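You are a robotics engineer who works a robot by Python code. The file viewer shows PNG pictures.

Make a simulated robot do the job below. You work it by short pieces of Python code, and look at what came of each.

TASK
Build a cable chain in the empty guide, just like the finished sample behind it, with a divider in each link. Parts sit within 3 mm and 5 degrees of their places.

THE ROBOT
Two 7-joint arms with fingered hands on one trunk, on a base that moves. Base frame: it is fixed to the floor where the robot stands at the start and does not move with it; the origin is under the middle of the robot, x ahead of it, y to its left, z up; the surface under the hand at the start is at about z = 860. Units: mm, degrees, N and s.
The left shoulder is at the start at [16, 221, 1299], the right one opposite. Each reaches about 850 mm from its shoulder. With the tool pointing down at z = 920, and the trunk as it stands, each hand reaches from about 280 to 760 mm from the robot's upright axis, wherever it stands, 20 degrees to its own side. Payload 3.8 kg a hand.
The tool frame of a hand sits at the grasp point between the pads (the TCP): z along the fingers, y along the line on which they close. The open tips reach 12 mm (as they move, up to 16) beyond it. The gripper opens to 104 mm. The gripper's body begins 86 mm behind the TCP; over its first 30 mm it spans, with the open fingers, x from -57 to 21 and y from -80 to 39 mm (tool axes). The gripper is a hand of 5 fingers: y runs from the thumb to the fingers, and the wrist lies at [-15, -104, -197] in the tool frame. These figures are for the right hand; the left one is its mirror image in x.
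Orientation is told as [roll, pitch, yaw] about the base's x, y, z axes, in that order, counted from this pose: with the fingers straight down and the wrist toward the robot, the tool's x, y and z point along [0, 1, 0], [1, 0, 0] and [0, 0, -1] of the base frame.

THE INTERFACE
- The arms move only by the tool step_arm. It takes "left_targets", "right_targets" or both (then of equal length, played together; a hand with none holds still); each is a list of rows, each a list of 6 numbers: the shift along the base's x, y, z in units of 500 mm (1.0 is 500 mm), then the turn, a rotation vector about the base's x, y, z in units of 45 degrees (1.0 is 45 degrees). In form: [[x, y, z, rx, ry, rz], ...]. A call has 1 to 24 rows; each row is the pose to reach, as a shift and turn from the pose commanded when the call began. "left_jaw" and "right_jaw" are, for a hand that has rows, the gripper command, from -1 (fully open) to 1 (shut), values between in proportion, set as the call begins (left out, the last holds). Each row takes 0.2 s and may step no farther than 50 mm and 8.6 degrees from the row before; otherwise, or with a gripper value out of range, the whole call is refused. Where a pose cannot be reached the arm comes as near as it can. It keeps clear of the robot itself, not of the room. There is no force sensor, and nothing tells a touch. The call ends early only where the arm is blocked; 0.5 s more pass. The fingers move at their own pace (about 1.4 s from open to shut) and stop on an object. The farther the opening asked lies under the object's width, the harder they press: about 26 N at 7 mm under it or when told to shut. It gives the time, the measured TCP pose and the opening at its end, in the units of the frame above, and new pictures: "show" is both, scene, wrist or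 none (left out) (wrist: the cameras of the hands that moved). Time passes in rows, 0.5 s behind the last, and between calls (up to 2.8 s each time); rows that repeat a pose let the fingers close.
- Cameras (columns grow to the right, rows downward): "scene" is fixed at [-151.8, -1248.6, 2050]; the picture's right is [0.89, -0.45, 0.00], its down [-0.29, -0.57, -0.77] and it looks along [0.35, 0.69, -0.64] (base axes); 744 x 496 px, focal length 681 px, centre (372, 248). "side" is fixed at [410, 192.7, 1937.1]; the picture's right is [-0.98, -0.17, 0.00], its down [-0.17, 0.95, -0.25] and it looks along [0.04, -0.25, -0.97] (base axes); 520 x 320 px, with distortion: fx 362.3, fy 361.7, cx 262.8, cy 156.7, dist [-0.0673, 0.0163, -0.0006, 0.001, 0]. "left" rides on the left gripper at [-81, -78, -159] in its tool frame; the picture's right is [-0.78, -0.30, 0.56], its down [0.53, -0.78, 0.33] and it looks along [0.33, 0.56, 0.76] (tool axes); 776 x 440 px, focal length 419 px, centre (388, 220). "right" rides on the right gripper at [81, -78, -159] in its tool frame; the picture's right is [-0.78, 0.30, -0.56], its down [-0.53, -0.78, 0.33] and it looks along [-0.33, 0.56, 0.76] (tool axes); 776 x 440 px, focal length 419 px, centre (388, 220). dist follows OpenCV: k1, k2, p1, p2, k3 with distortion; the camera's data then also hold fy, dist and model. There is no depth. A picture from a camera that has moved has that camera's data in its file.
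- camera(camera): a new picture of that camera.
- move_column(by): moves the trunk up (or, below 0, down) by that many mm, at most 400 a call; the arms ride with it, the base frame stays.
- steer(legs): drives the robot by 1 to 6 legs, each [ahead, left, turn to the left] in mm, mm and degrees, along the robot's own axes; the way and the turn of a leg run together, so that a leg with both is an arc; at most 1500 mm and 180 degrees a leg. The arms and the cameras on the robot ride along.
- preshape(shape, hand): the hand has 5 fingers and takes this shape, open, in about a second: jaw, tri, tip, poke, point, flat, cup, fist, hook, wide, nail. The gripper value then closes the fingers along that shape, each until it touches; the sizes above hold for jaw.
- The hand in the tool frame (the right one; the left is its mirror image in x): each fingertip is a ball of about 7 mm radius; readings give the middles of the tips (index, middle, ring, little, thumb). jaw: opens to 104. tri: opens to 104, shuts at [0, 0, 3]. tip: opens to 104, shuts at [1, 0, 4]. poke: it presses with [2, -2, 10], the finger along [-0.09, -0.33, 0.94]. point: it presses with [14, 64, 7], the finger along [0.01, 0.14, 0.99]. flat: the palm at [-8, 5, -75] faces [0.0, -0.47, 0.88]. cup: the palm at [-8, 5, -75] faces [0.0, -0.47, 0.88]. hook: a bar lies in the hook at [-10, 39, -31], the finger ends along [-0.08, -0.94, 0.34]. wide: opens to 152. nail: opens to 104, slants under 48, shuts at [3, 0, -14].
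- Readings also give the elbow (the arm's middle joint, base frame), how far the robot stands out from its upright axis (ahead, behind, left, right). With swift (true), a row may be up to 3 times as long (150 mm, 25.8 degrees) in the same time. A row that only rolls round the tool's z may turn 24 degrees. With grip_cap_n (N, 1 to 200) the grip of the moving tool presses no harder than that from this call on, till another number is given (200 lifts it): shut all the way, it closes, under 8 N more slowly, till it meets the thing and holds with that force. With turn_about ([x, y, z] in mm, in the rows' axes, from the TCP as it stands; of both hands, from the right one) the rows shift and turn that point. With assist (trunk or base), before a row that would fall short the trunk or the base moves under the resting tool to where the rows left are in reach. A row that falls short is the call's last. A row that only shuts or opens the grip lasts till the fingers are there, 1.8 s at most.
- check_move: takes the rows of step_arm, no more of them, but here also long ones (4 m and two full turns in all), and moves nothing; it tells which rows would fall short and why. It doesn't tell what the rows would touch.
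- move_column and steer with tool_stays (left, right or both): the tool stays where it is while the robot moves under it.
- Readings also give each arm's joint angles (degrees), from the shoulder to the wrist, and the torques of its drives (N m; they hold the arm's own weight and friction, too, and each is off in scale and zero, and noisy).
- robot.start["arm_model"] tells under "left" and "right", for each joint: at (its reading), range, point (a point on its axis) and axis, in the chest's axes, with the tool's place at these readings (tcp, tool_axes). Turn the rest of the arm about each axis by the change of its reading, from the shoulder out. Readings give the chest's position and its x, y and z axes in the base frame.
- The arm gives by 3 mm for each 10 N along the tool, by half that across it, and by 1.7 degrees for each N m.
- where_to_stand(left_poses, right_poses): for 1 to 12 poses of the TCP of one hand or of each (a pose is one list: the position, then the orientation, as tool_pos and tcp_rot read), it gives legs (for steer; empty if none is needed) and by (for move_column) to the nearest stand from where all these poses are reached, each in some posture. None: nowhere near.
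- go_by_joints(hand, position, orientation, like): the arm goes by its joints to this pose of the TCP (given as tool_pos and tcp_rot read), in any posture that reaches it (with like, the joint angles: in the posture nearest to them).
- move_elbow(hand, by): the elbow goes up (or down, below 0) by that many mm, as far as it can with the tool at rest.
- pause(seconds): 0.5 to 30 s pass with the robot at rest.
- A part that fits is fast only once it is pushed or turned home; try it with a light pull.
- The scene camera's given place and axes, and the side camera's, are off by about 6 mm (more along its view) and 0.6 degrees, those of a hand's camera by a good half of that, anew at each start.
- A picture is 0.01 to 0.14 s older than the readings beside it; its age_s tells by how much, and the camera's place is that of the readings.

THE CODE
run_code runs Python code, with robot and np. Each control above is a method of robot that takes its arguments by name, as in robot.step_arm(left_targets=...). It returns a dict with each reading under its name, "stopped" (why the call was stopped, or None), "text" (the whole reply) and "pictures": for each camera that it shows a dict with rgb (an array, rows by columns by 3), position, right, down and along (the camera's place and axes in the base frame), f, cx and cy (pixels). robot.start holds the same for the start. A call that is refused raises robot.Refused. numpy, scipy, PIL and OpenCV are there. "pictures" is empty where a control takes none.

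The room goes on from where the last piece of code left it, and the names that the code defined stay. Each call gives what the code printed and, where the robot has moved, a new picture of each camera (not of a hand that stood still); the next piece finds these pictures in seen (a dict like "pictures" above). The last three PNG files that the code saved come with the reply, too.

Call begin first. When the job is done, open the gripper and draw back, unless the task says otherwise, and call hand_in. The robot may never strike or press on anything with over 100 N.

Request:
begin()

```text
The code runs in /workdir/runs/start0.
clock: 0.0
left_tool_pos: [485.4, 102.8, 1173.9]
left_tcp_rot: [0.0, 0.0, 0.1]
left_gripper_width: 103.9
left_shape: jaw
left_fingertips: [[-5.9, 58.3, 2.5], [11.2, 58.6, 3.5], [28.0, 60.0, -0.1], [42.8, 57.3, -18.5], [-0.1, -59.3, 2.0]]
left_joint angles: [48.8, 15.9, -27.9, 114.4, 21.0, -115.2, 35.3]
left_joint torques: [13.41, -1.92, 3.86, 4.13, -0.46, 0.78, 0.15]
left_elbow: [245.9, 288.7, 1124.1]
right_tool_pos: [504.9, -313.5, 1121.7]
right_tcp_rot: [-0.1, 0.1, 0.1]
right_gripper_width: 103.5
right_shape: jaw
right_fingertips: [[6.7, 58.3, 3.0], [-10.6, 59.3, 4.5], [-28.0, 58.6, -0.2], [-43.1, 56.2, -19.5], [0.3, -59.3, 2.2]]
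right_joint angles: [30.5, 30.5, 1.0, 111.2, 31.0, -101.1, 9.9]
right_joint torques: [12.96, 4.88, 2.75, 4.46, -0.16, 0.76, 0.1]
right_elbow: [164.8, -369.8, 1097.4]
trunk travel left (down, up): [-370.0, 87.0]
robot x, y, heading: [-3.7, -1.9, -0.0]
stands out: [582.0, 316.0, 353.0, 439.0]
chest position: [-23.5, -1.2, 1300.3]
chest axes: [[0.9998, 0.0, -0.0215], [0.0, 1.0, 0.0], [0.0215, 0.0, 0.9998]]
at 0 s; pictures: scene, right, left, side
```

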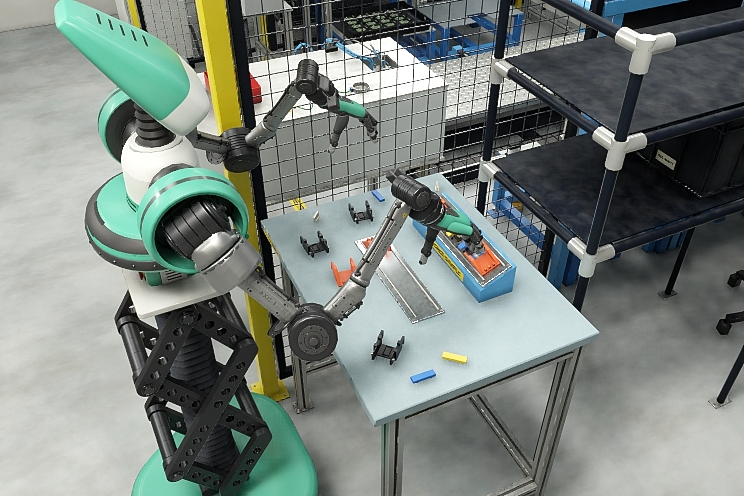

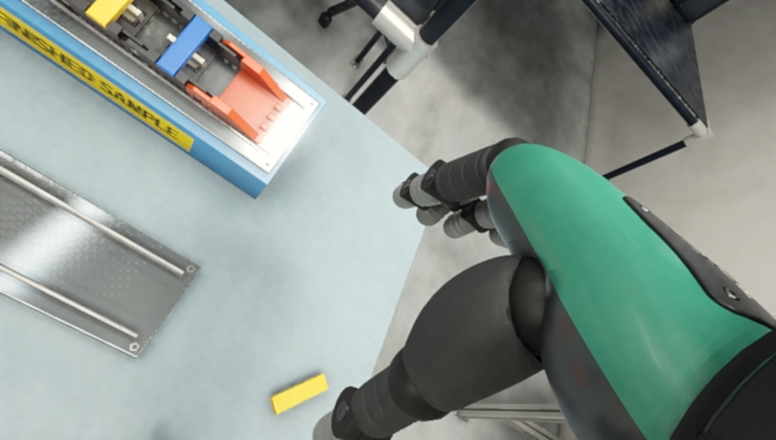

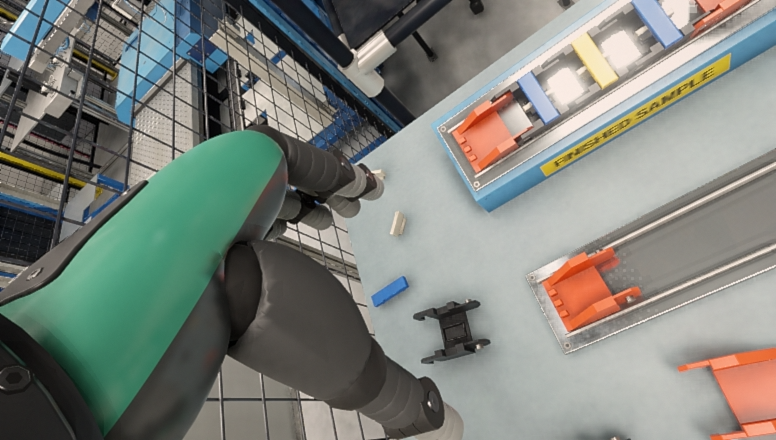

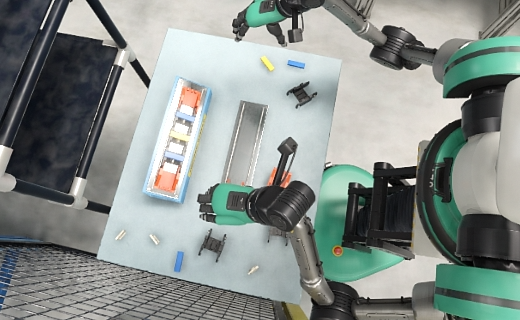

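```python
import numpy as np, cv2, json
from PIL import Image
print(robot.start.keys())
P=robot.start['pictures']
for k,v in P.items():
    print(k,{a:(b if a!='rgb' else b.shape) for a,b in v.items()})
def crop(pic,x0,y0,x1,y1,s,name):
    im=Image.fromarray(pic['rgb'] if isinstance(pic,dict) else pic).crop((x0,y0,x1,y1)).resize((int((x1-x0)*s),int((y1-y0)*s)),Image.BICUBIC)
    im.save(name)
crop(P['left'],360,0,776,440,2.5,'a.png')
crop(P['right'],0,0,360,240,3.5,'b.png')
crop(P['side'],90,20,350,310,4,'c.png')
print(json.dumps(robot.start['arm_model'],default=lambda o:np.asarray(o).tolist()))
```

```text
dict_keys(['stopped', 'text', 'clock', 'left_tool_pos', 'left_tcp_rot', 'left_gripper_width', 'left_shape', 'left_fingertips', 'left_joint angles', 'left_joint torques', 'left_elbow', 'right_tool_pos', 'right_tcp_rot', 'right_gripper_width', 'right_shape', 'right_fingertips', 'right_joint angles', 'right_joint torques', 'right_elbow', 'trunk travel left (down, up)', 'robot x, y, heading', 'stands out', 'chest position', 'chest axes', 'pictures', 'arm_model'])
scene {'position': array([ -151.8, -1248.6,  2050. ]), 'right': array([ 0.8917, -0.4526,  0.    ]), 'down': array([-0.2879, -0.5671, -0.7717]), 'along': array([ 0.3493,  0.6881, -0.636 ]), 'f': 681.4, 'cx': 372.0, 'cy': 248.0, 'age_s': 0.049, 'rgb': (496, 744, 3)}
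right {'position': array([ 428. , -232.3, 1280.7]), 'right': array([ 0.2963, -0.7757,  0.5572]), 'down': array([-0.7777, -0.5346, -0.3307]), 'along': array([ 0.5544, -0.3353, -0.7616]), 'f': 419.0, 'cx': 388.0, 'cy': 220.0, 'age_s': 0.024, 'rgb': (440, 776, 3)}
left {'position': array([ 406. ,   21.3, 1336.7]), 'right': array([-0.2962, -0.7766, -0.556 ]), 'down': array([-0.7775,  0.5342, -0.3319]), 'along': array([ 0.5548,  0.334 , -0.762 ]), 'f': 419.0, 'cx': 388.0, 'cy': 220.0, 'age_s': 0.019, 'rgb': (440, 776, 3)}
side {'position': array([ 410. ,  192.7, 1937.1]), 'right': array([-0.9848, -0.1738,  0.    ]), 'down': array([-0.1683,  0.9534, -0.2503]), 'along': array([ 0.0435, -0.2465, -0.9682]), 'f': 362.3, 'cx': 262.8, 'cy': 156.7, 'fy': 361.7, 'dist': array([-0.0673,  0.0163, -0.0006,  0.001 ,  0.    ]), 'model': 'radial', 'age_s': 0.032, 'rgb': (320, 520, 3)}
{"left": {"at": [48.82, 15.91, -27.87, 114.43, 21.0, -115.17, 35.3], "range": [[-66.0, 170.0], [-23.0, 147.0], [-147.0, 147.0], [2.0, 144.0], [-164.0, 164.0], [-115.0, 115.0], [-172.0, 172.0]], "point": [[39.7, 152.1, 0.2], [39.7, 221.2, 0.2], [103.2, 245.2, -55.2], [271.2, 287.9, -167.4], [332.4, 235.0, -94.4], [403.4, 118.4, 82.0], [437.4, 118.4, 38.8]], "axis": [[0.0, -1.0, 0.0], [0.6583, 0.0, 0.7528], [-0.7239, -0.2742, 0.6331], [-0.1253, -0.8502, -0.5114], [-0.3182, 0.5227, -0.7909], [-0.4537, -0.8165, -0.3571], [-0.6181, -0.0004, 0.7861]], "slides": [false, false, false, false, false, false, false], "tcp": [511.8, 103.4, -113.0], "tool_axes": [[-0.0007, 1.0, -0.0001], [0.9998, 0.0007, 0.0205], [0.0205, -0.0001, -0.9998]]}, "right": {"at": [30.54, 30.49, 1.05, 111.2, 30.99, -101.13, 9.91], "range": [[-66.0, 170.0], [-23.0, 147.0], [-147.0, 147.0], [2.0, 144.0], [-164.0, 164.0], [-115.0, 115.0], [-172.0, 172.0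]], "point": [[39.7, -152.0, 0.3], [39.7, -221.0, 0.3], [78.1, -265.5, -64.7], [193.0, -369.7, -201.2], [281.4, -366.1, -137.4], [424.1, -328.5, 29.8], [458.1, -328.5, -13.4]], "axis": [[0.0, -1.0, 0.0], [-0.8611, 0.0, -0.5084], [0.4381, -0.5074, -0.742], [-0.2736, -0.8616, 0.4276], [0.6399, 0.1689, 0.7497], [0.1352, -0.9851, 0.1065], [0.6188, 0.0, -0.7856]], "slides": [false, false, false, false, false, false, false], "tcp": [532.7, -313.5, -165.2], "tool_axes": [[0.0, 1.0, 0.0], [0.9998, 0.0, 0.0214], [0.0214, 0.0, -0.9998]]}}
at 0 s; pictures: a.png, b.png, c.png
```

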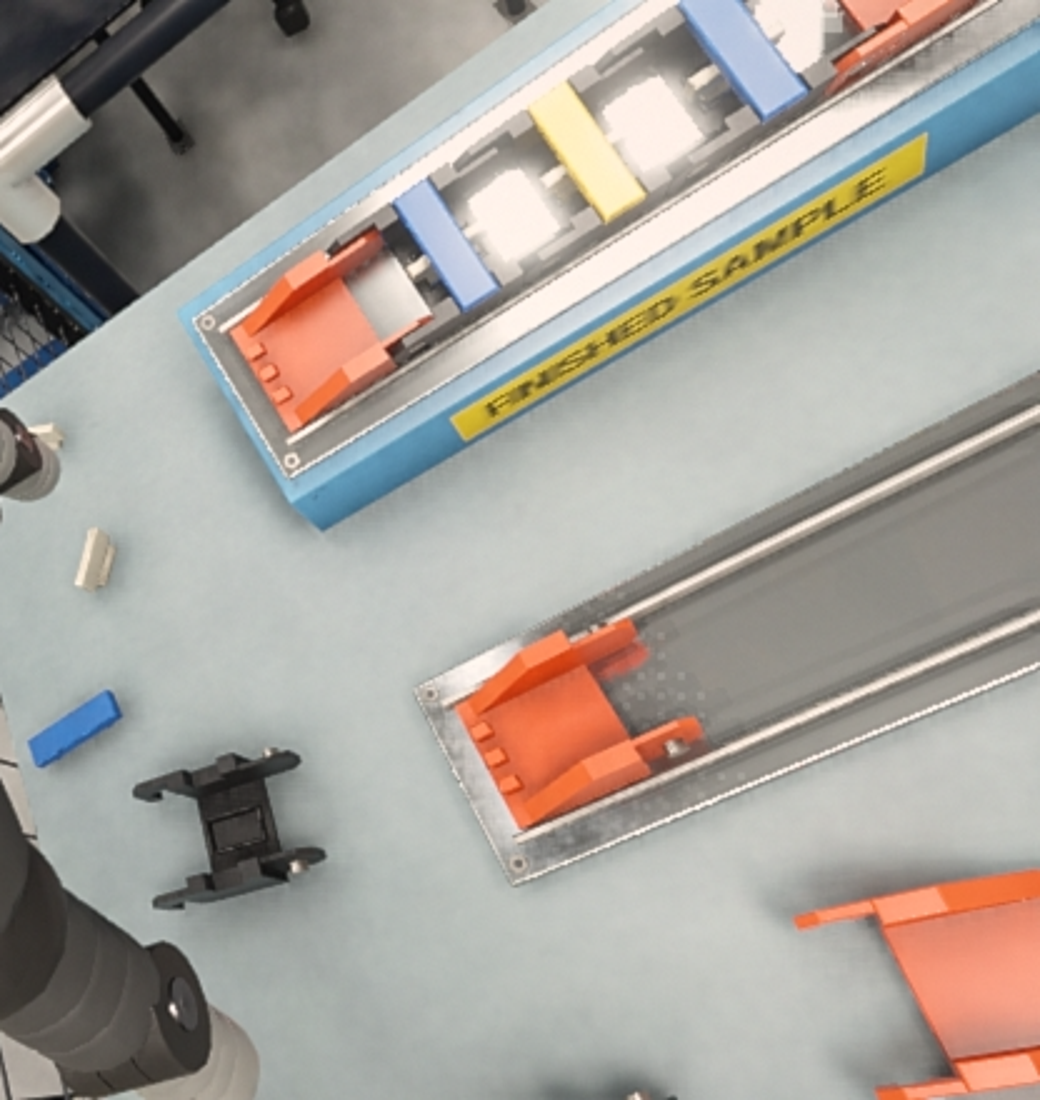

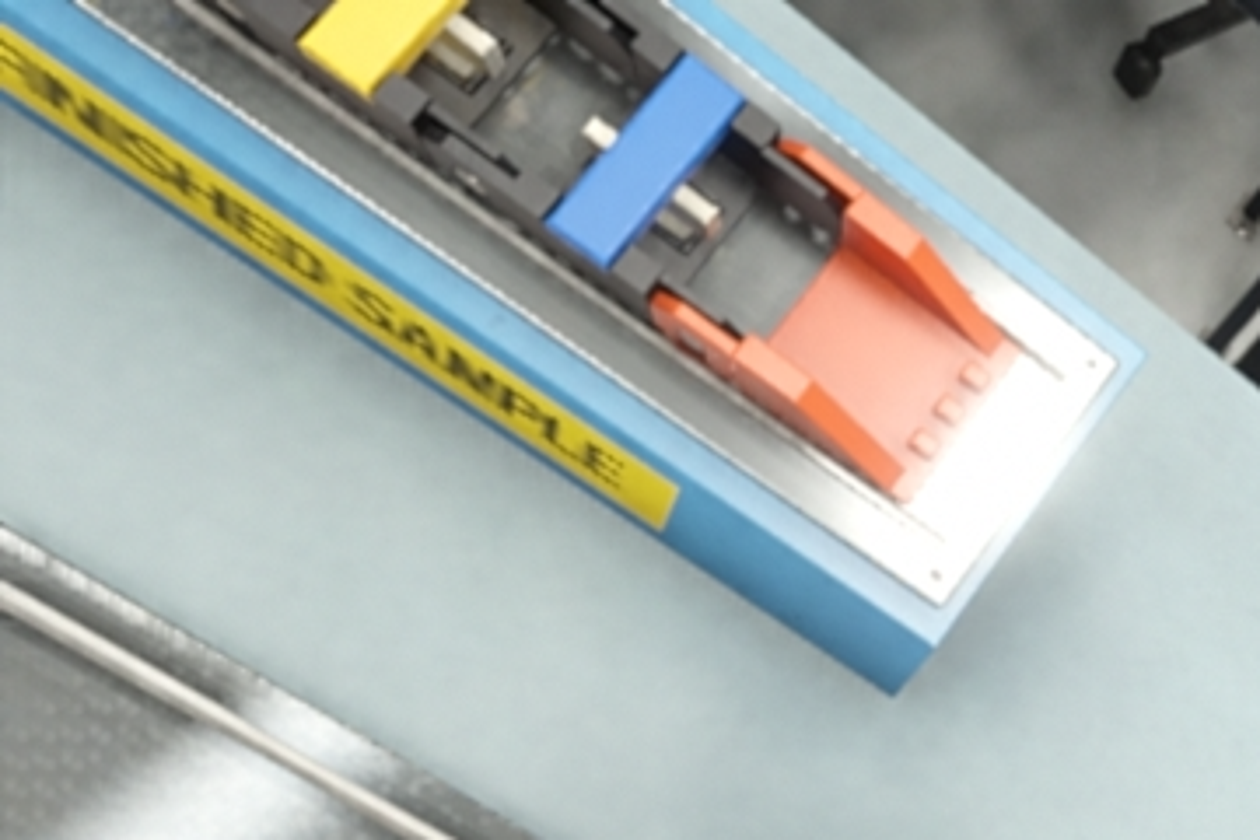

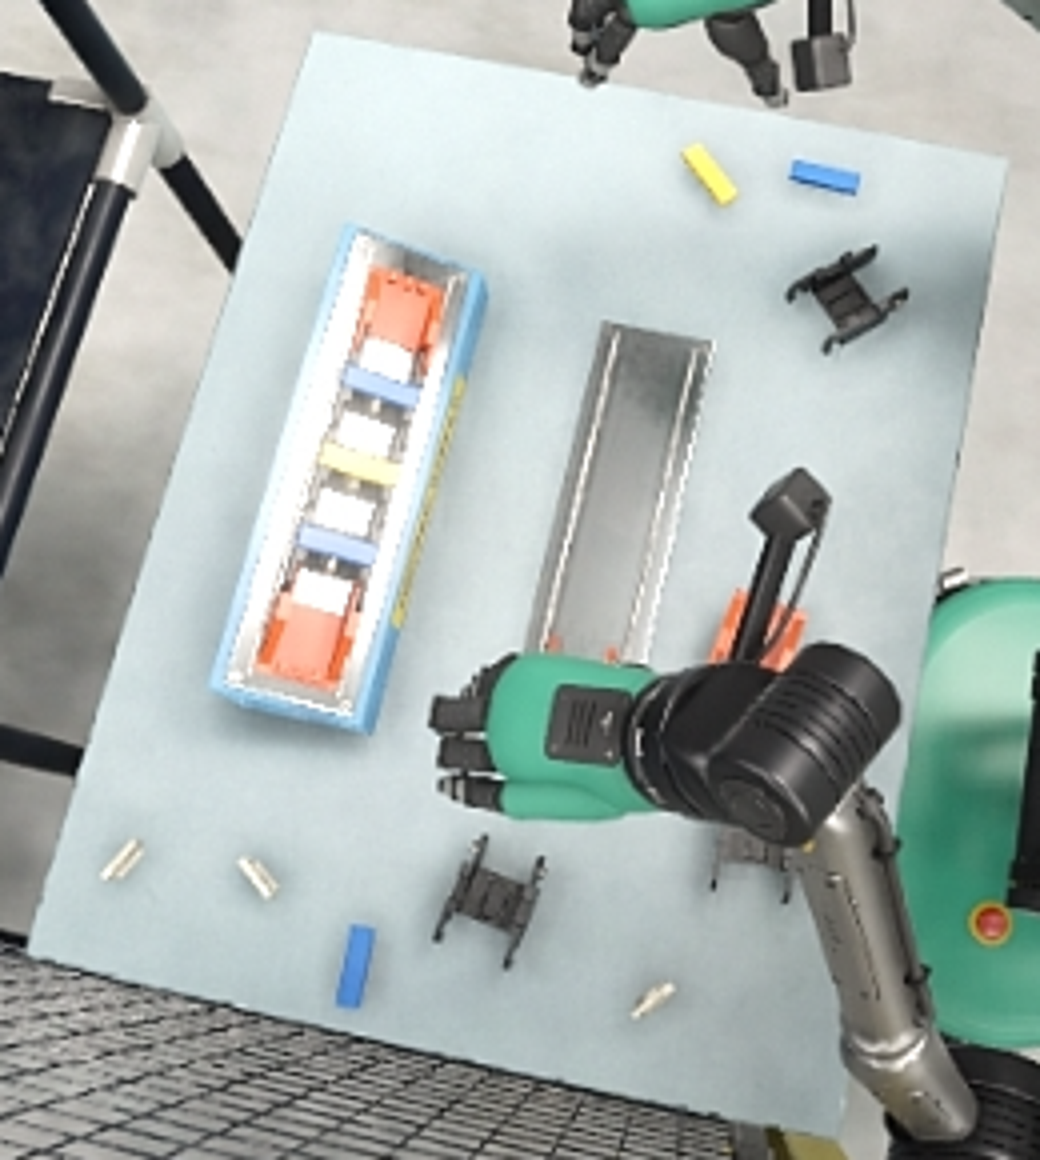

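```python
from scipy.spatial.transform import Rotation as Rot
R0=np.array([[0,1,0],[1,0,0],[0,0,-1.]]).T
def rpy2R(r): return Rot.from_euler('xyz',r,degrees=True).as_matrix()@R0
def R2rpy(R): return Rot.from_matrix(R@R0.T).as_euler('xyz',degrees=True)
def ray(pic,u,v):
    if 'dist' in pic:
        K=np.array([[pic['f'],0,pic['cx']],[0,pic['fy'],pic['cy']],[0,0,1]])
        x,y=cv2.undistortPoints(np.array([[[u,v]]],float),K,np.array(pic['dist']))[0,0]
    else:
        x=(u-pic['cx'])/pic['f']; y=(v-pic['cy'])/pic['f']
    d=np.array(pic['right'])*x+np.array(pic['down'])*y+np.array(pic['along'])
    return np.array(pic['position'],float),d/np.linalg.norm(d)
def onz(pic,u,v,z):
    o,d=ray(pic,u,v); return o+d*(z-o[2])/d[2]
def proj(pic,p):
    p=np.asarray(p,float); q=p-np.array(pic['position'])
    x=q@pic['right']; y=q@pic['down']; z=q@pic['along']
    x=x/z;y=y/z
    if 'dist' in pic:
        k1,k2,p1,p2,k3=pic['dist']; r2=x*x+y*y; s=1+k1*r2+k2*r2*r2+k3*r2**3
        x,y=x*s+2*p1*x*y+p2*(r2+2*x*x), y*s+p1*(r2+2*y*y)+2*p2*x*y
        return np.stack([pic['cx']+pic['f']*x,pic['cy']+pic['fy']*y],-1)
    return np.stack([pic['cx']+pic['f']*x,pic['cy']+pic['f']*y],-1)
def tri(obs):
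    A=np.zeros((3,3));b=np.zeros(3)
    for pic,u,v in obs:
        o,d=ray(pic,u,v);M=np.eye(3)-np.outer(d,d);A+=M;b+=M@o
    p=np.linalg.solve(A,b)
    return p,[np.round(proj(pic,p)-[u,v],1) for pic,u,v in obs]
np.set_printoptions(precision=2,suppress=True,linewidth=150)
S=P['side']
def s2(x,y): return (90+x/4,20+y/4)
for n,(x,y),z in [('yel',(709,174),865),('blueR',(825,178),865),('linkR',(846,298),870),('linkL',(492,900),870),('linkN',(755,850),870),('blueL',(355,966),865),('d1',(122,860),870),('d2',(258,878),870),('d3',(654,1000),870),('g1',(604,322),862),('g2',(713,341),862),('t1',(315,33),860),('t2',(1007,158),860),('t3',(28,955),860),('t4',(838,1140),860),('end',(760,640),870)]:
    print(n,onz(S,*s2(x,y),z))
L=P['left'];R_=P['right']
print('guide corners L',onz(L,360+416/2.5,690/2.5,862),onz(L,360+515/2.5,884/2.5,862))
print('guide corners R',onz(R_,200,267,862),onz(R_,137,357,862))
print(tri([(R_,200,267),(S,*s2(604,322)),(P['scene'],444,311)]))
print(tri([(R_,137,357),(S,*s2(713,341)),(P['scene'],411,323)]))
print(tri([(R_,326,102),(S,*s2(352,225)),(P['scene'],516,268)]))
```

```text
yel [ 498.95 -395.03  865.  ]
blueR [ 404.46 -408.1   865.  ]
linkR [ 372.06 -302.64  870.  ]
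linkL [553.43 204.82 870.  ]
linkN [373.06 136.57 870.  ]
blueL [641.75 268.21 865.  ]
d1 [826.26 226.38 870.  ]
d2 [724.21 220.39 870.  ]
d3 [426.26 252.64 870.  ]
g1 [ 559.35 -252.04  862.  ]
g2 [ 470.7  -251.01  862.  ]
t1 [ 855.45 -474.05  860.  ]
t2 [ 258.1  -456.35  860.  ]
t3 [881.32 305.97 860.  ]
t4 [282.25 324.8  860.  ]
end [394.7  -16.86 870.  ]
guide corners L [575.28  92.69 862.  ] [483.85  96.29 862.  ]
guide corners R [ 561.44 -251.15  862.  ] [ 470.66 -248.1   862.  ]
(array([ 559.67, -252.98,  853.37]), [array([-1.2,  4.7]), array([0.1, 0.8]), array([ 1.9, -1.1])])
(array([ 468.41, -250.94,  851.12]), [array([0.3, 5. ]), array([0.7, 1.4]), array([ 2.5, -1. ])])
(array([ 754.68, -266.74,  933.97]), [array([-1.9,  7. ]), array([-0.1,  0.4]), array([ 1.7, -2.6])])
at 0 s; pictures: none, as the robot has not moved
```

```python
last=robot.start
CMD={h:(np.array(last[h+'_tool_pos'],float),rpy2R(last[h+'_tcp_rot'])) for h in('left','right')}
def meas(h,r=None):
    r=r or last
    return np.array(r[h+'_tool_pos'],float),rpy2R(r[h+'_tcp_rot'])
def sync(h=None):
    for k in ([h] if h else ['left','right']): CMD[k]=meas(k)
def rows_to(h,wps,step=40,astep=7,hold=0):
    p0,Rs=CMD[h]; rows=[]; pc,Rc=p0,Rs
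    for p,R in wps:
        p=np.array(p,float)
        rv=Rot.from_matrix(R@Rc.T).as_rotvec()
        n=max(1,int(np.ceil(max(np.linalg.norm(p-pc)/step,np.degrees(np.linalg.norm(rv))/astep)-1e-6)))
        for i in range(1,n+1):
            rows.append((pc+(p-pc)*i/n,Rot.from_rotvec(rv*i/n).as_matrix()@Rc))
        pc,Rc=p,R
    rows+= [rows[-1]]*hold
    return rows
def enc(h,rows):
    p0,Rs=CMD[h]
    return [list((p-p0)/500)+list(Rot.from_matrix(R@Rs.T).as_rotvec(degrees=True)/45) for p,R in rows]
def st(h):
    p,R=meas(h)
    return f"{h} pos {p} rpy {np.array(last[h+'_tcp_rot'])} err {p-CMD[h][0]} w {last[h+'_gripper_width']} q {last[h+'_joint angles']} elb {last[h+'_elbow']} t {last['clock']}"
def go(h,p=None,R=None,jaw=None,step=40,astep=7,hold=0,wps=None,show=None,quiet=False,**kw):
    global last
    if wps is None:
        p=CMD[h][0] if p is None else p
        R=CMD[h][1] if R is None else (rpy2R(R) if np.ndim(R)==1 else R)
        wps=[(p,R)]
    rows=rows_to(h,wps,step,astep,hold)
    while rows:
        ch,rows=rows[:24],rows[24:]
        a={h+'_targets':enc(h,ch)}
        if jaw is not None: a[h+'_jaw']=float(jaw)
        if show and not rows: a['show']=show
        last=robot.step_arm(**a,**kw)
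        if last['stopped']:
            print('STOPPED',last['stopped']); sync(h); print(st(h)); return False
        CMD[h]=ch[-1]
    if not quiet: print(st(h))
    return True
def chk(h,p,R):
    R=rpy2R(R) if np.ndim(R)==1 else R
    r=robot.check_move(**{h+'_targets':enc(h,[(np.array(p,float),R)])})
    return r['text']
PICS={}
def snap(c,name=None):
    r=robot.camera(camera=c); pic=r['pictures'][c]
    if name: PICS[name]=pic
    return pic
print(chk('right',[500,-150,1000],[0,0,0]))
print(chk('right',[520,-80,880],[0,0,0]))
print(chk('right',[372,-302,880],[0,0,30]))
print(chk('left',[520,0,880],[0,0,0]))
print(chk('left',[553,205,880],[0,0,0]))
print(chk('left',[373,136,880],[0,0,0]))
print(chk('left',[826,226,880],[0,0,0]))
```

```text
every row is in reach
right fingertips at the last pose, as now bent (base frame): [[559.0, -144.0, 998.0], [560.0, -161.0, 997.0], [560.0, -178.0, 1001.0], [558.0, -193.0, 1020.0], [442.0, -150.0, 999.0]]
every row is in reach
right fingertips at the last pose, as now bent (base frame): [[579.0, -74.0, 878.0], [580.0, -91.0, 877.0], [580.0, -108.0, 881.0], [578.0, -123.0, 900.0], [462.0, -80.0, 879.0]]
every row is in reach
right fingertips at the last pose, as now bent (base frame): [[420.0, -268.0, 878.0], [429.0, -282.0, 877.0], [438.0, -297.0, 881.0], [443.0, -311.0, 900.0], [321.0, -331.0, 879.0]]
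every row is in reach
left fingertips at the last pose, as now bent (base frame): [[578.0, -5.0, 878.0], [579.0, 12.0, 877.0], [580.0, 29.0, 881.0], [577.0, 44.0, 900.0], [461.0, 1.0, 879.0]]
every row is in reach
left fingertips at the last pose, as now bent (base frame): [[611.0, 200.0, 878.0], [612.0, 217.0, 877.0], [613.0, 234.0, 881.0], [610.0, 249.0, 900.0], [494.0, 206.0, 879.0]]
every row is in reach
left fingertips at the last pose, as now bent (base frame): [[431.0, 131.0, 878.0], [432.0, 148.0, 877.0], [433.0, 165.0, 881.0], [430.0, 180.0, 900.0], [314.0, 137.0, 879.0]]
left hand would fall short: row 1 (row 1: the arm is stretched; short by 134.0 mm and 0.0 degrees; the last pose is in reach with the trunk moved by -300.0 mm; with assist the robot looks for a place from which the rows are in reach)
left fingertips at the last pose, as now bent (base frame): [[884.0, 221.0, 878.0], [885.0, 238.0, 877.0], [886.0, 255.0, 881.0], [883.0, 270.0, 900.0], [767.0, 227.0, 879.0]]
at 0 s; pictures: scene, side
```

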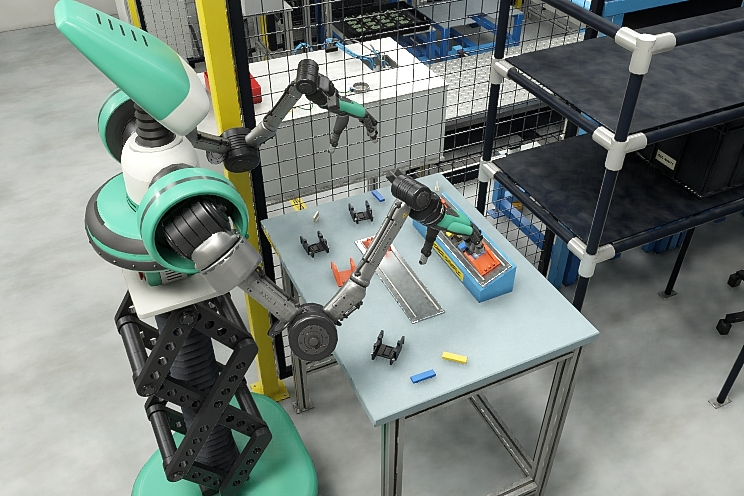

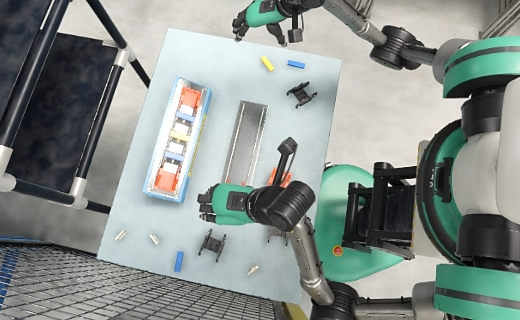

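```python
go('right',[380,-375,1000],[0,0,0])
go('right',[380,-375,935],[0,0,0])
go('left',[500,120,1000],[0,0,0])
go('left',[500,120,950],[0,0,0])
a=snap('right','r1'); b=snap('left','l1')
def around(pic,p,w,h,s,name):
    u,v=proj(pic,p); x0=int(u-w/2); y0=int(v-h/2)
    crop(pic,x0,y0,x0+w,y0+h,s,name); print(name,'origin',x0,y0,'scale',s); return x0,y0
around(a,[372,-302,870],240,200,5,'a.png')
around(b,[525,45,870],260,240,4,'b.png')
```

```text
right pos [ 381.8 -376.  1001.3] rpy [-0.1  0.1  0.1] err [ 1.8 -1.   1.3] w 103.8 q [-11.3, 26.5, 25.9, 128.1, 36.5, -85.3, -1.9] elb [-15.7, -364.6, 1042.3] t 1.6
right pos [ 381.2 -376.   935.7] rpy [-0.1  0.1  0.1] err [ 1.2 -1.   0.7] w 103.8 q [-15.7, 22.9, 22.8, 122.4, 33.0, -74.8, -5.6] elb [-34.1, -342.8, 1039.1] t 2.5
left pos [ 500.6  119.4 1003. ] rpy [0.  0.  0.1] err [ 0.6 -0.6  3. ] w 103.9 q [27.6, 23.0, -31.4, 110.9, 13.5, -89.4, 36.0] elb [161.2, 320.5, 1061.1] t 4.1
left pos [499.6 121.4 950.7] rpy [0.  0.  0.1] err [-0.4  1.4  0.7] w 103.9 q [23.2, 23.5, -32.9, 107.2, 10.7, -81.7, 36.8] elb [144.0, 325.7, 1051.6] t 5.1
a.png origin 70 168 scale 5
b.png origin 426 103 scale 4
at 5 s; pictures: scene, right, left, side, a.png, b.png
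```

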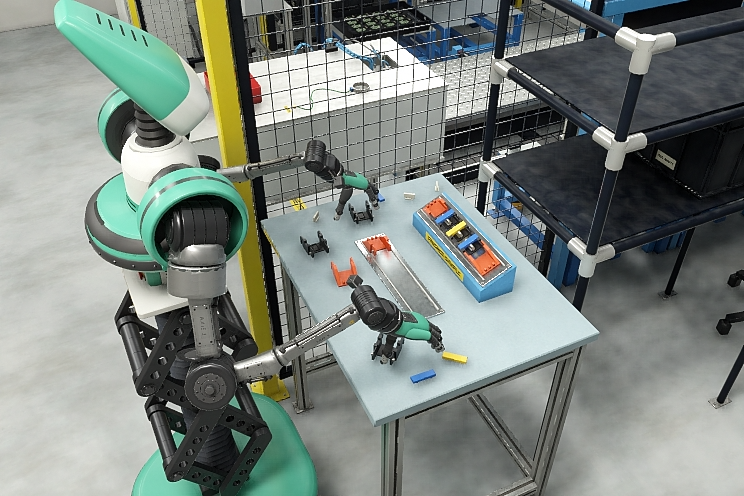

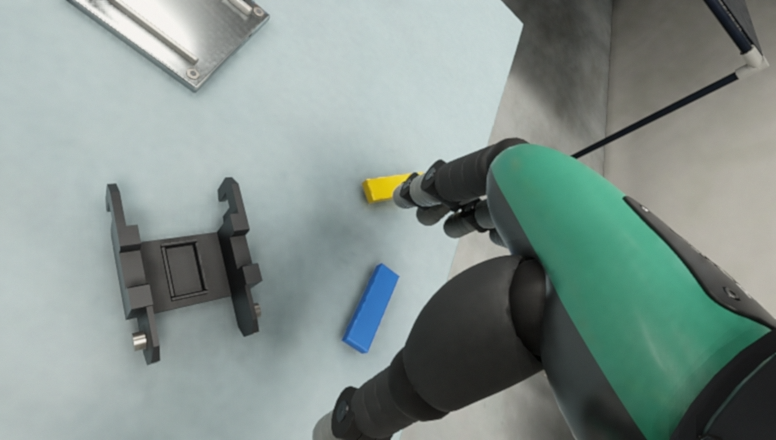

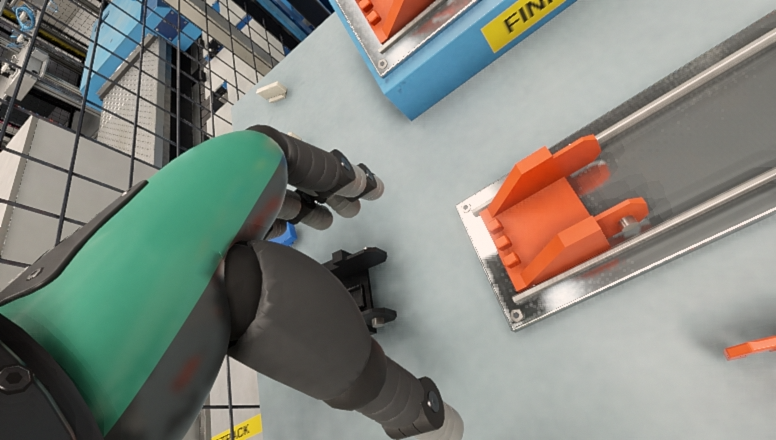

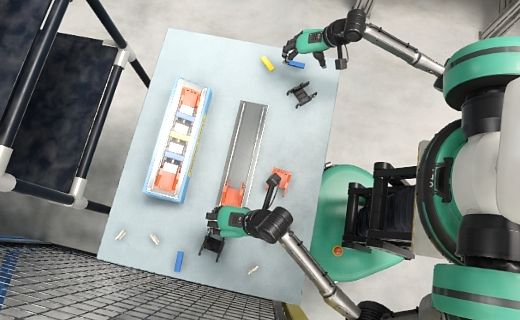

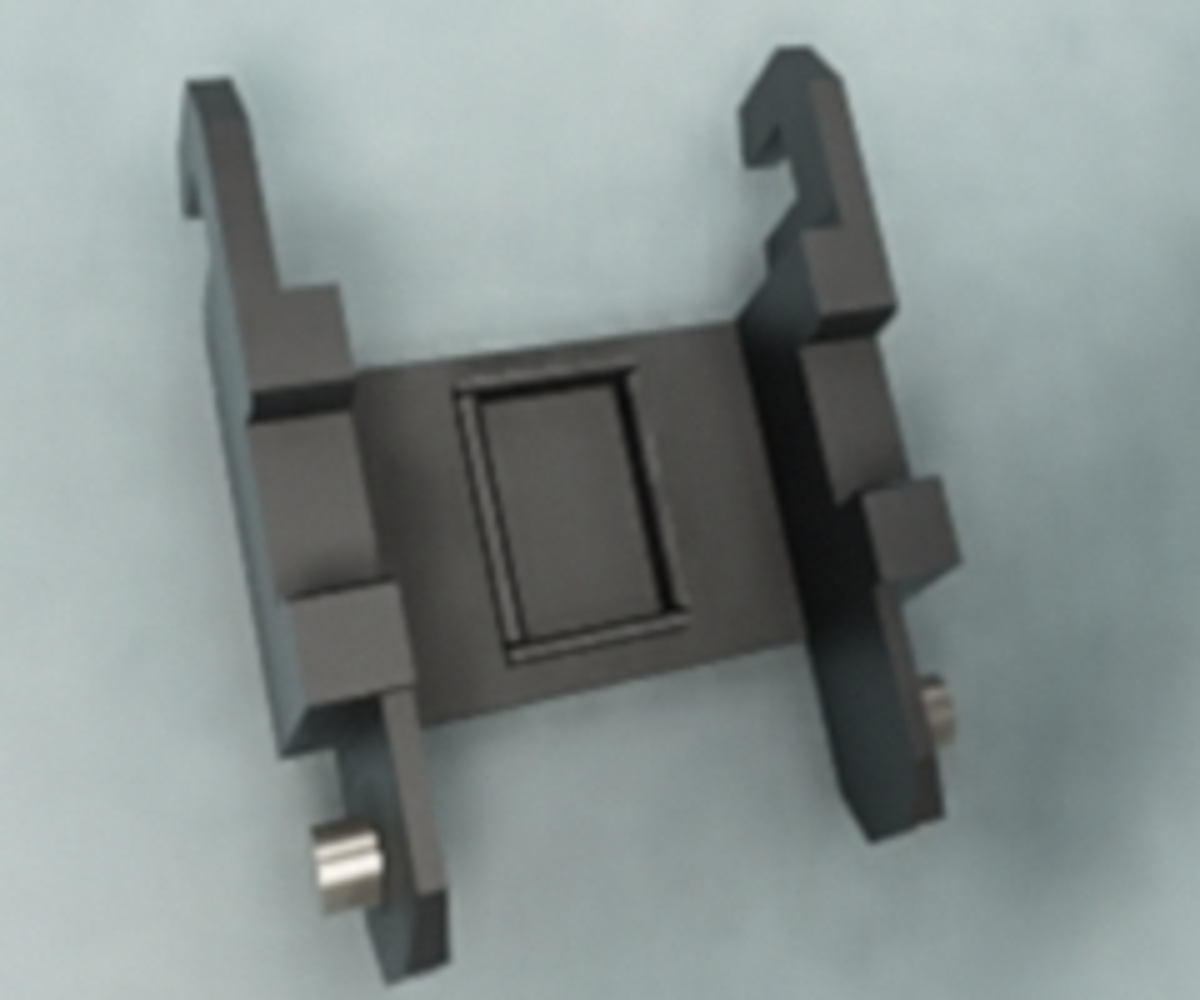

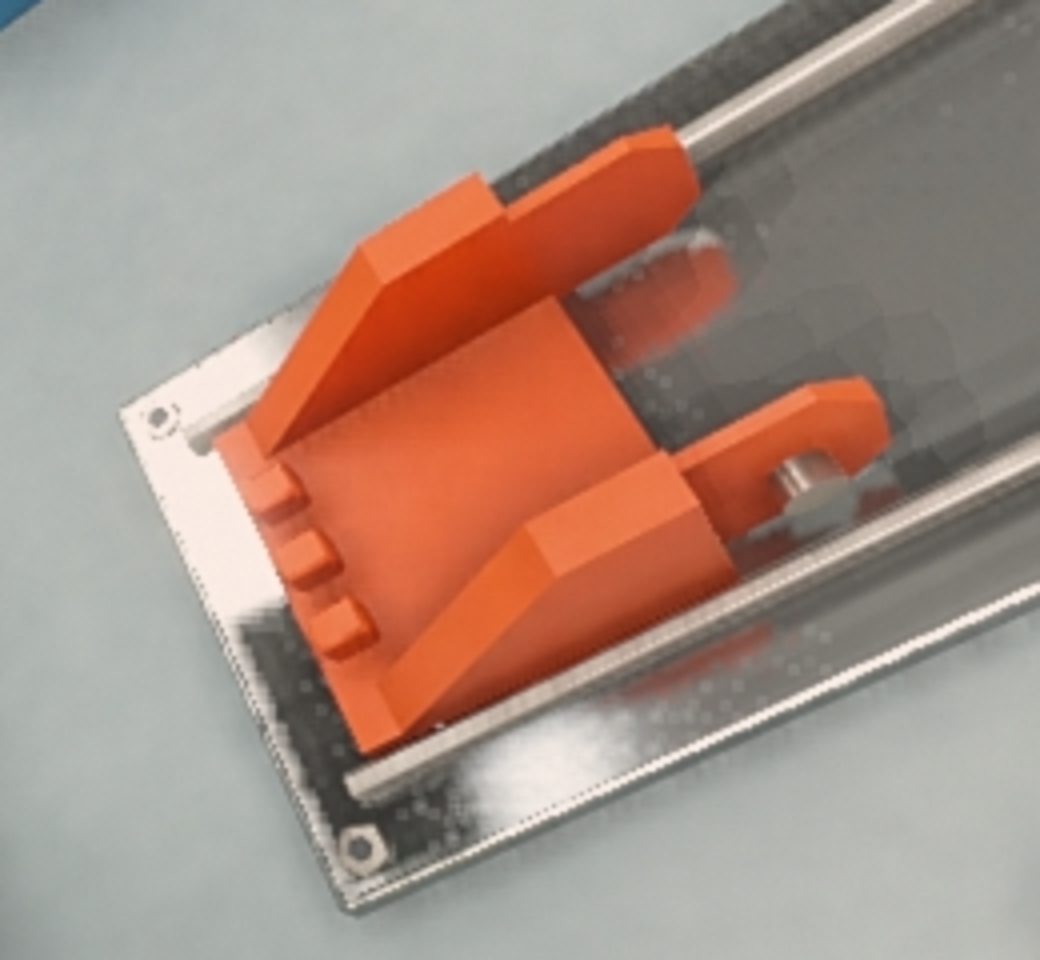

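```python
SC=P['scene']
print('post base',onz(SC,262,398,0),onz(SC,283,392,0),'black post',onz(SC,300,410,0))
CAMT={'right':np.array([81,-78,-159.]),'left':np.array([-81,-78,-159.])}
def camR(h):
    pic=P[h]; R=rpy2R(robot.start[h+'_tcp_rot'])
    return R.T@np.array([pic['right'],pic['down'],pic['along']]).T
for h in('left','right'):
    pic=P[h]; R=rpy2R(robot.start[h+'_tcp_rot']); print(R.T@(pic['position']-np.array(robot.start[h+'_tool_pos'])),camR(h))
def lookpose(h,target,rpy,uv,dist):
    R=rpy2R(rpy); d=camR(h)@np.array([(uv[0]-388)/419,(uv[1]-220)/419,1]); d/=np.linalg.norm(d)
    return np.array(target)-R@(CAMT[h]+d*dist)
for rpy,uv in [([0,0,50],(260,120)),([0,0,-40],(260,120)),([0,0,90],(300,100)),([0,-25,0],(280,100)),([-25,0,0],(280,100)),([25,0,0],(280,100))]:
    p=lookpose('right',[372,-302,872],rpy,uv,270); print(rpy,p,chk('right',p,rpy).split('\n')[0])
```

```text
post base [209.35 370.09   0.  ] [289.43 360.88   0.  ] black post [315.08 255.12   0.  ]
[ -81.36  -79.54 -162.8 ] [[-0.78  0.54  0.33]
 [-0.3  -0.78  0.56]
 [ 0.56  0.33  0.76]]
[  81.06  -77.04 -159.01] [[-0.78 -0.53 -0.33]
 [ 0.29 -0.78  0.56]
 [-0.56  0.33  0.76]]
[0, 0, 50] [ 384.54 -424.66  927.43] every row is in reach
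[0, 0, -40] [ 249.34 -314.54  927.43] right hand would fall short: row 1 (row 1: joint 4 at its end (1 is at the shoulder); short by 37.0 mm and 10.0 degrees; the last pose is in reach with the trunk moved by 50.0 mm; with assist the robot looks for a place from which the rows are in reach)
[0, 0, 90] [ 448.13 -406.24  912.16] every row is in reach
[0, -25, 0] [ 263.36 -387.52  870.89] every row is in reach
[-25, 0, 0] [ 273.07 -360.53  948.84] right hand would fall short: row 1 (row 1: joint 4 at its end (1 is at the shoulder); short by 18.0 mm and 4.0 degrees; the last pose is in reach with the trunk moved by 50.0 mm; with assist the robot looks for a place from which the rows are in reach)
[25, 0, 0] [ 273.07 -398.48  876.55] every row is in reach
at 5 s; pictures: scene, side
```

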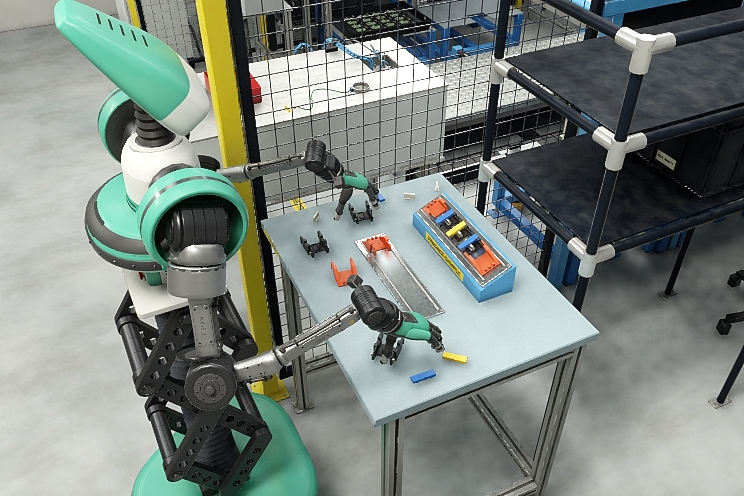

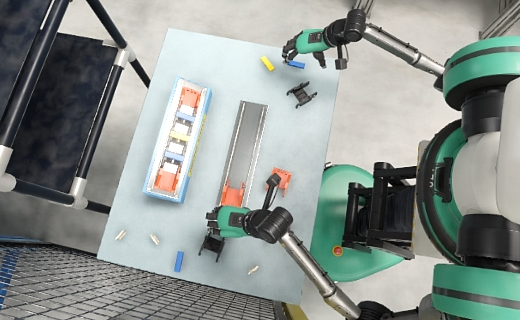

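```python
def snap(c,name=None):
    global last
    r=robot.camera(camera=c); pic=r['pictures'][c]
    if c+'_tool_pos' in r:
        pic['tp'],pic['tR']=meas(c,r); pic['hand']=c
    elif c in('left','right'):
        pic['tp'],pic['tR']=meas(c); pic['hand']=c
    if name: PICS[name]=pic
    return pic
def camtool(pic): return pic['tR'].T@(pic['position']-pic['tp'])
print(camtool(snap('right','r1')),camtool(snap('left','l1')))
go('right',[385,-425,930],[0,0,50]); a=snap('right','r2');print(camtool(a))
go('right',[448,-406,925],[0,0,90]); b=snap('right','r3');print(camtool(b))
around(a,[372,-302,870],240,200,5,'a.png')
around(b,[372,-302,870],240,200,5,'b.png')
```

```text
[  79.86  -78.84 -160.  ] [ -82.76  -79.04 -159.8 ]
right pos [ 386.  -425.5  931.4] rpy [-0.1  0.  49.9] err [ 1.  -0.5  1.4] w 103.8 q [-6.3, 41.4, 22.2, 95.5, 74.6, -83.6, -61.3] elb [14.0, -423.0, 1085.5] t 7.1
[  81.77  -79.55 -159.74]
right pos [ 448.1 -405.7  926.5] rpy [ 0.2 -0.1 90.1] err [0.1 0.3 1.5] w 103.8 q [30.7, 42.5, -7.2, 62.2, 77.0, -101.4, -98.5] elb [147.8, -415.7, 1124.5] t 8.7
[  80.89  -80.08 -157.56]
a.png origin 136 23 scale 5
b.png origin 173 12 scale 5
at 9 s; pictures: scene, right, side, a.png, b.png
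```

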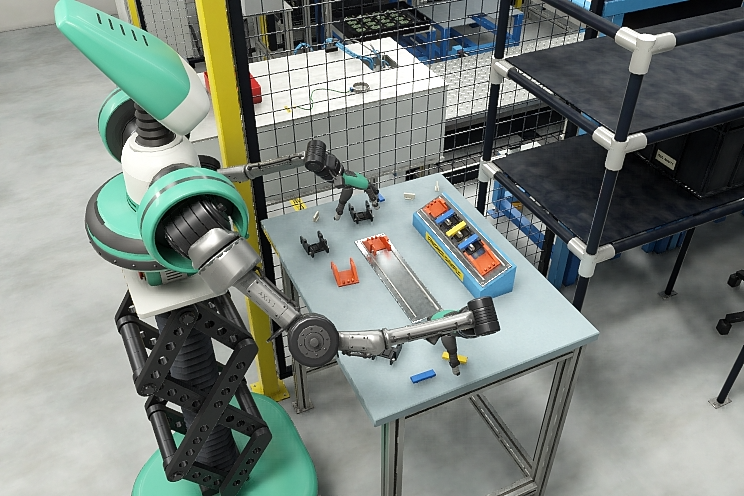

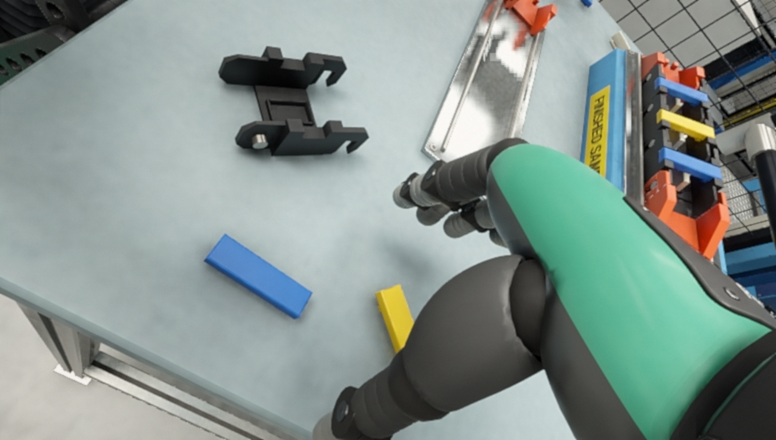

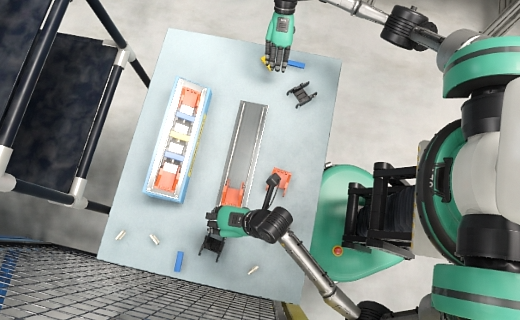

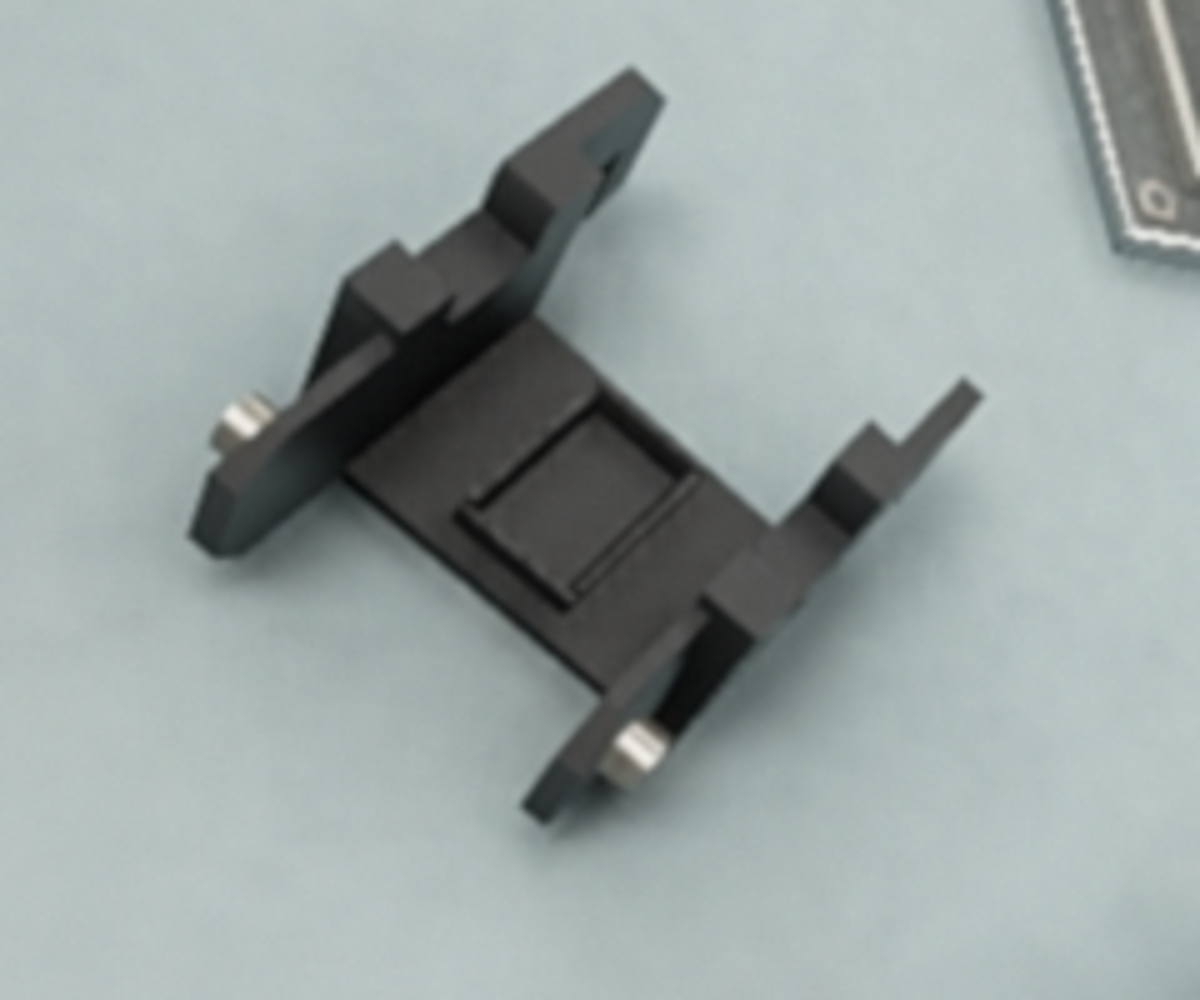

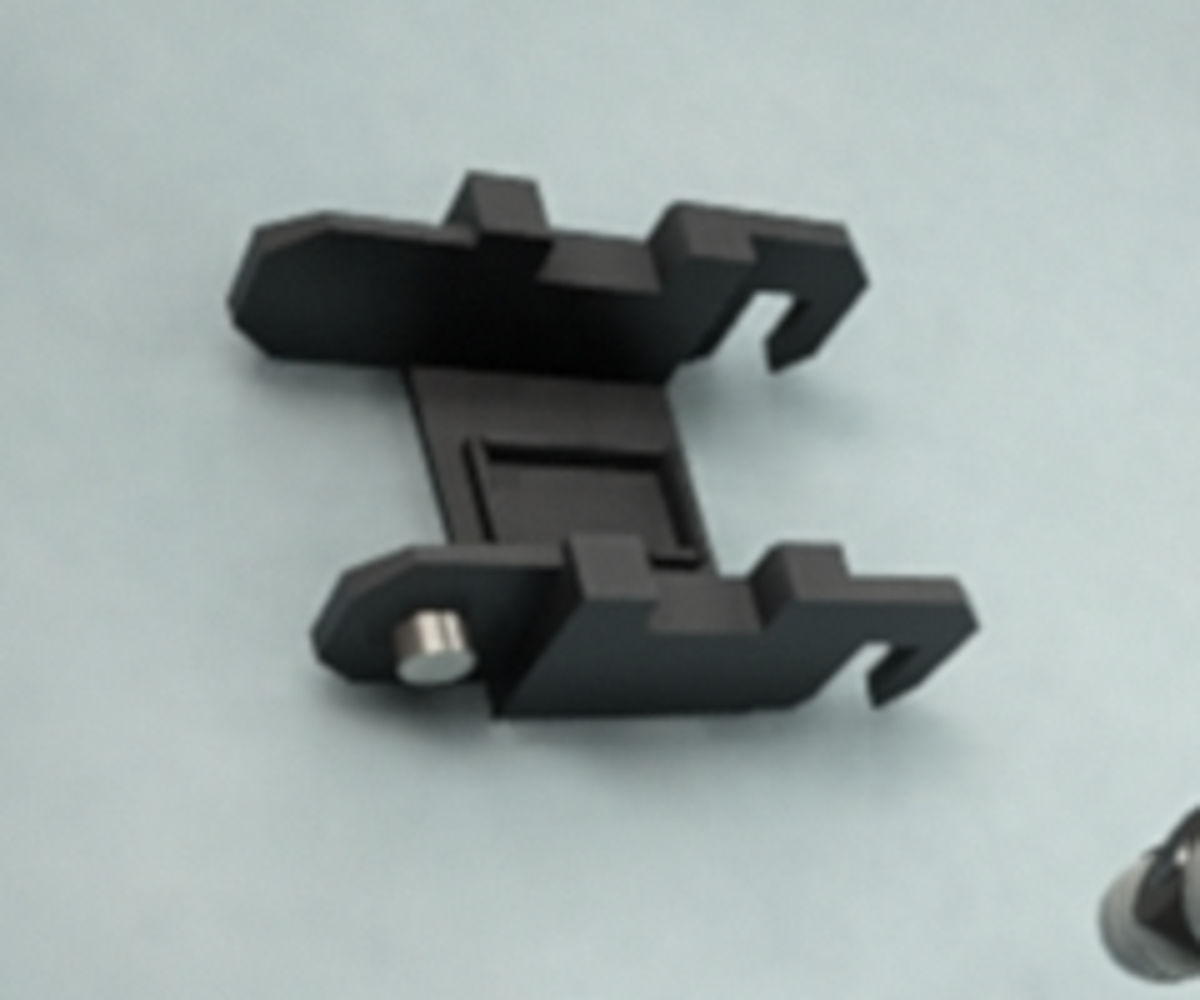

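```python
O={'r1':(70,168,5),'r2':(136,23,5),'r3':(173,12,5)}
def ob(n,x,y): x0,y0,s=O[n]; return (PICS[n],x0+x/s,y0+y/s)
pts={
'A_fp_of':[('r1',304,704),('r2',347,277),('r3',468,171)],
'A_fp_or':[('r1',288,598),('r2',398,240),('r3',537,180)],
'A_fp_ir':[('r1',396,581),('r2',453,292),('r3',551,238)],
'A_fp_if':[('r1',413,684),('r2',400,335),('r3',479,233)],
'A_rp_of':[('r1',249,388),('r2',503,163),('r3',678,202)],
'A_rp_if':[('r1',355,375),('r2',556,209),('r3',692,255)],
'A_rp_ir':[('r1',338,286),('r2',604,172),('r3',753,260)],
'B_fp_if':[('r1',882,585),('r2',703,597),('r3',567,536)],
'B_fp_of':[('r1',961,561),('r2',757,643),('r3',583,598)],
'B_fp_or':[('r1',940,477),('r2',803,600),('r3',657,598)],
'B_rp_if':[('r1',820,314),('r2',838,462),('r3',777,545)],
'B_rp_of':[('r1',896,305),('r2',882,503),('r3',795,600)],
'B_rp_ir':[('r1',803,234),('r2',873,421),('r3',838,546)],
'floor_A_r':[('r2',535,316),('r3',665,386)],
'floor_A_f':[('r2',347,466),('r3',411,368)],
}
X={}
for k,v in pts.items():
    X[k],e=tri([ob(*o) for o in v]); print(k,X[k],e)
for n in ['r1','r2','r3']:
    pic=PICS[n]; Rc=np.array([pic['right'],pic['down'],pic['along']]).T
    Rt=Rc@camR('right').T
    print(pic['position']-Rt@CAMT['right'],R2rpy(Rt),pic['tp'],R2rpy(pic['tR']))
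```

```text
A_fp_of [ 339.04 -290.36  892.  ] [array([-0.3,  0.1]), array([-0.5,  1.8]), array([ 1.2, -0.9])]
A_fp_or [ 345.56 -284.57  891.93] [array([-0.7,  0.9]), array([-0. ,  1.4]), array([ 1.2, -0.6])]
A_fp_ir [ 350.58 -290.55  891.74] [array([-1.1,  0.9]), array([0.4, 1.8]), array([ 1.2, -0.9])]
A_fp_if [ 344.   -296.39  891.09] [array([-1. ,  0.6]), array([0.3, 2. ]), array([ 1.2, -1. ])]
A_rp_of [ 359.54 -272.05  891.63] [array([-0.8,  0.5]), array([0.2, 1.3]), array([ 0.8, -0.6])]
A_rp_if [ 364.51 -277.95  891.89] [array([-1.1,  0.7]), array([0.4, 1.9]), array([ 1., -1.])]
A_rp_ir [ 370.77 -272.52  892.66] [array([-0.7,  0.1]), array([-0.1,  1.9]), array([ 1. , -1.1])]
B_fp_if [ 370.88 -326.83  891.74] [array([-0.2,  0.2]), array([-0.2,  1.2]), array([ 1. , -0.6])]
B_fp_of [ 376.29 -332.48  891.64] [array([-0.7,  1.1]), array([0.1, 1.3]), array([ 1.6, -0.6])]
B_fp_or [ 383.02 -326.71  891.87] [array([-0.2,  0.7]), array([-0.3,  0.7]), array([ 1.3, -0.3])]
B_rp_if [ 391.75 -308.54  891.88] [array([-0.1,  0.4]), array([-0.8,  1.4]), array([ 1.6, -0.7])]
B_rp_of [ 396.56 -314.11  892.06] [array([-0.6,  0.4]), array([-0.1,  1.7]), array([ 1.3, -1. ])]
B_rp_ir [ 397.98 -302.87  892.25] [array([-0.4,  0.4]), array([-0.4,  1.7]), array([ 1.5, -0.9])]
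floor_A_r [ 370.94 -272.23  863.98] [array([-0.5,  0.8]), array([ 0.7, -0.4])]
floor_A_f [ 344.38 -295.2   862.72] [array([-0.6,  1.2]), array([ 1.1, -0.6])]
[ 381.01 -376.37  936.26] [ 0.02 -0.05  0.2 ] [ 381.3 -375.7  935.2] [-0.1  0.1  0.1]
[ 384.33 -425.7   932.14] [-0.09  0.   50.14] [ 386.  -425.5  931.4] [-0.1  0.  49.9]
[ 447.82 -407.69  924.92] [ 0.25 -0.05 90.27] [ 448.1 -405.7  926.5] [ 0.2 -0.1 90.1]
at 9 s; pictures: none, as the robot has not moved
```

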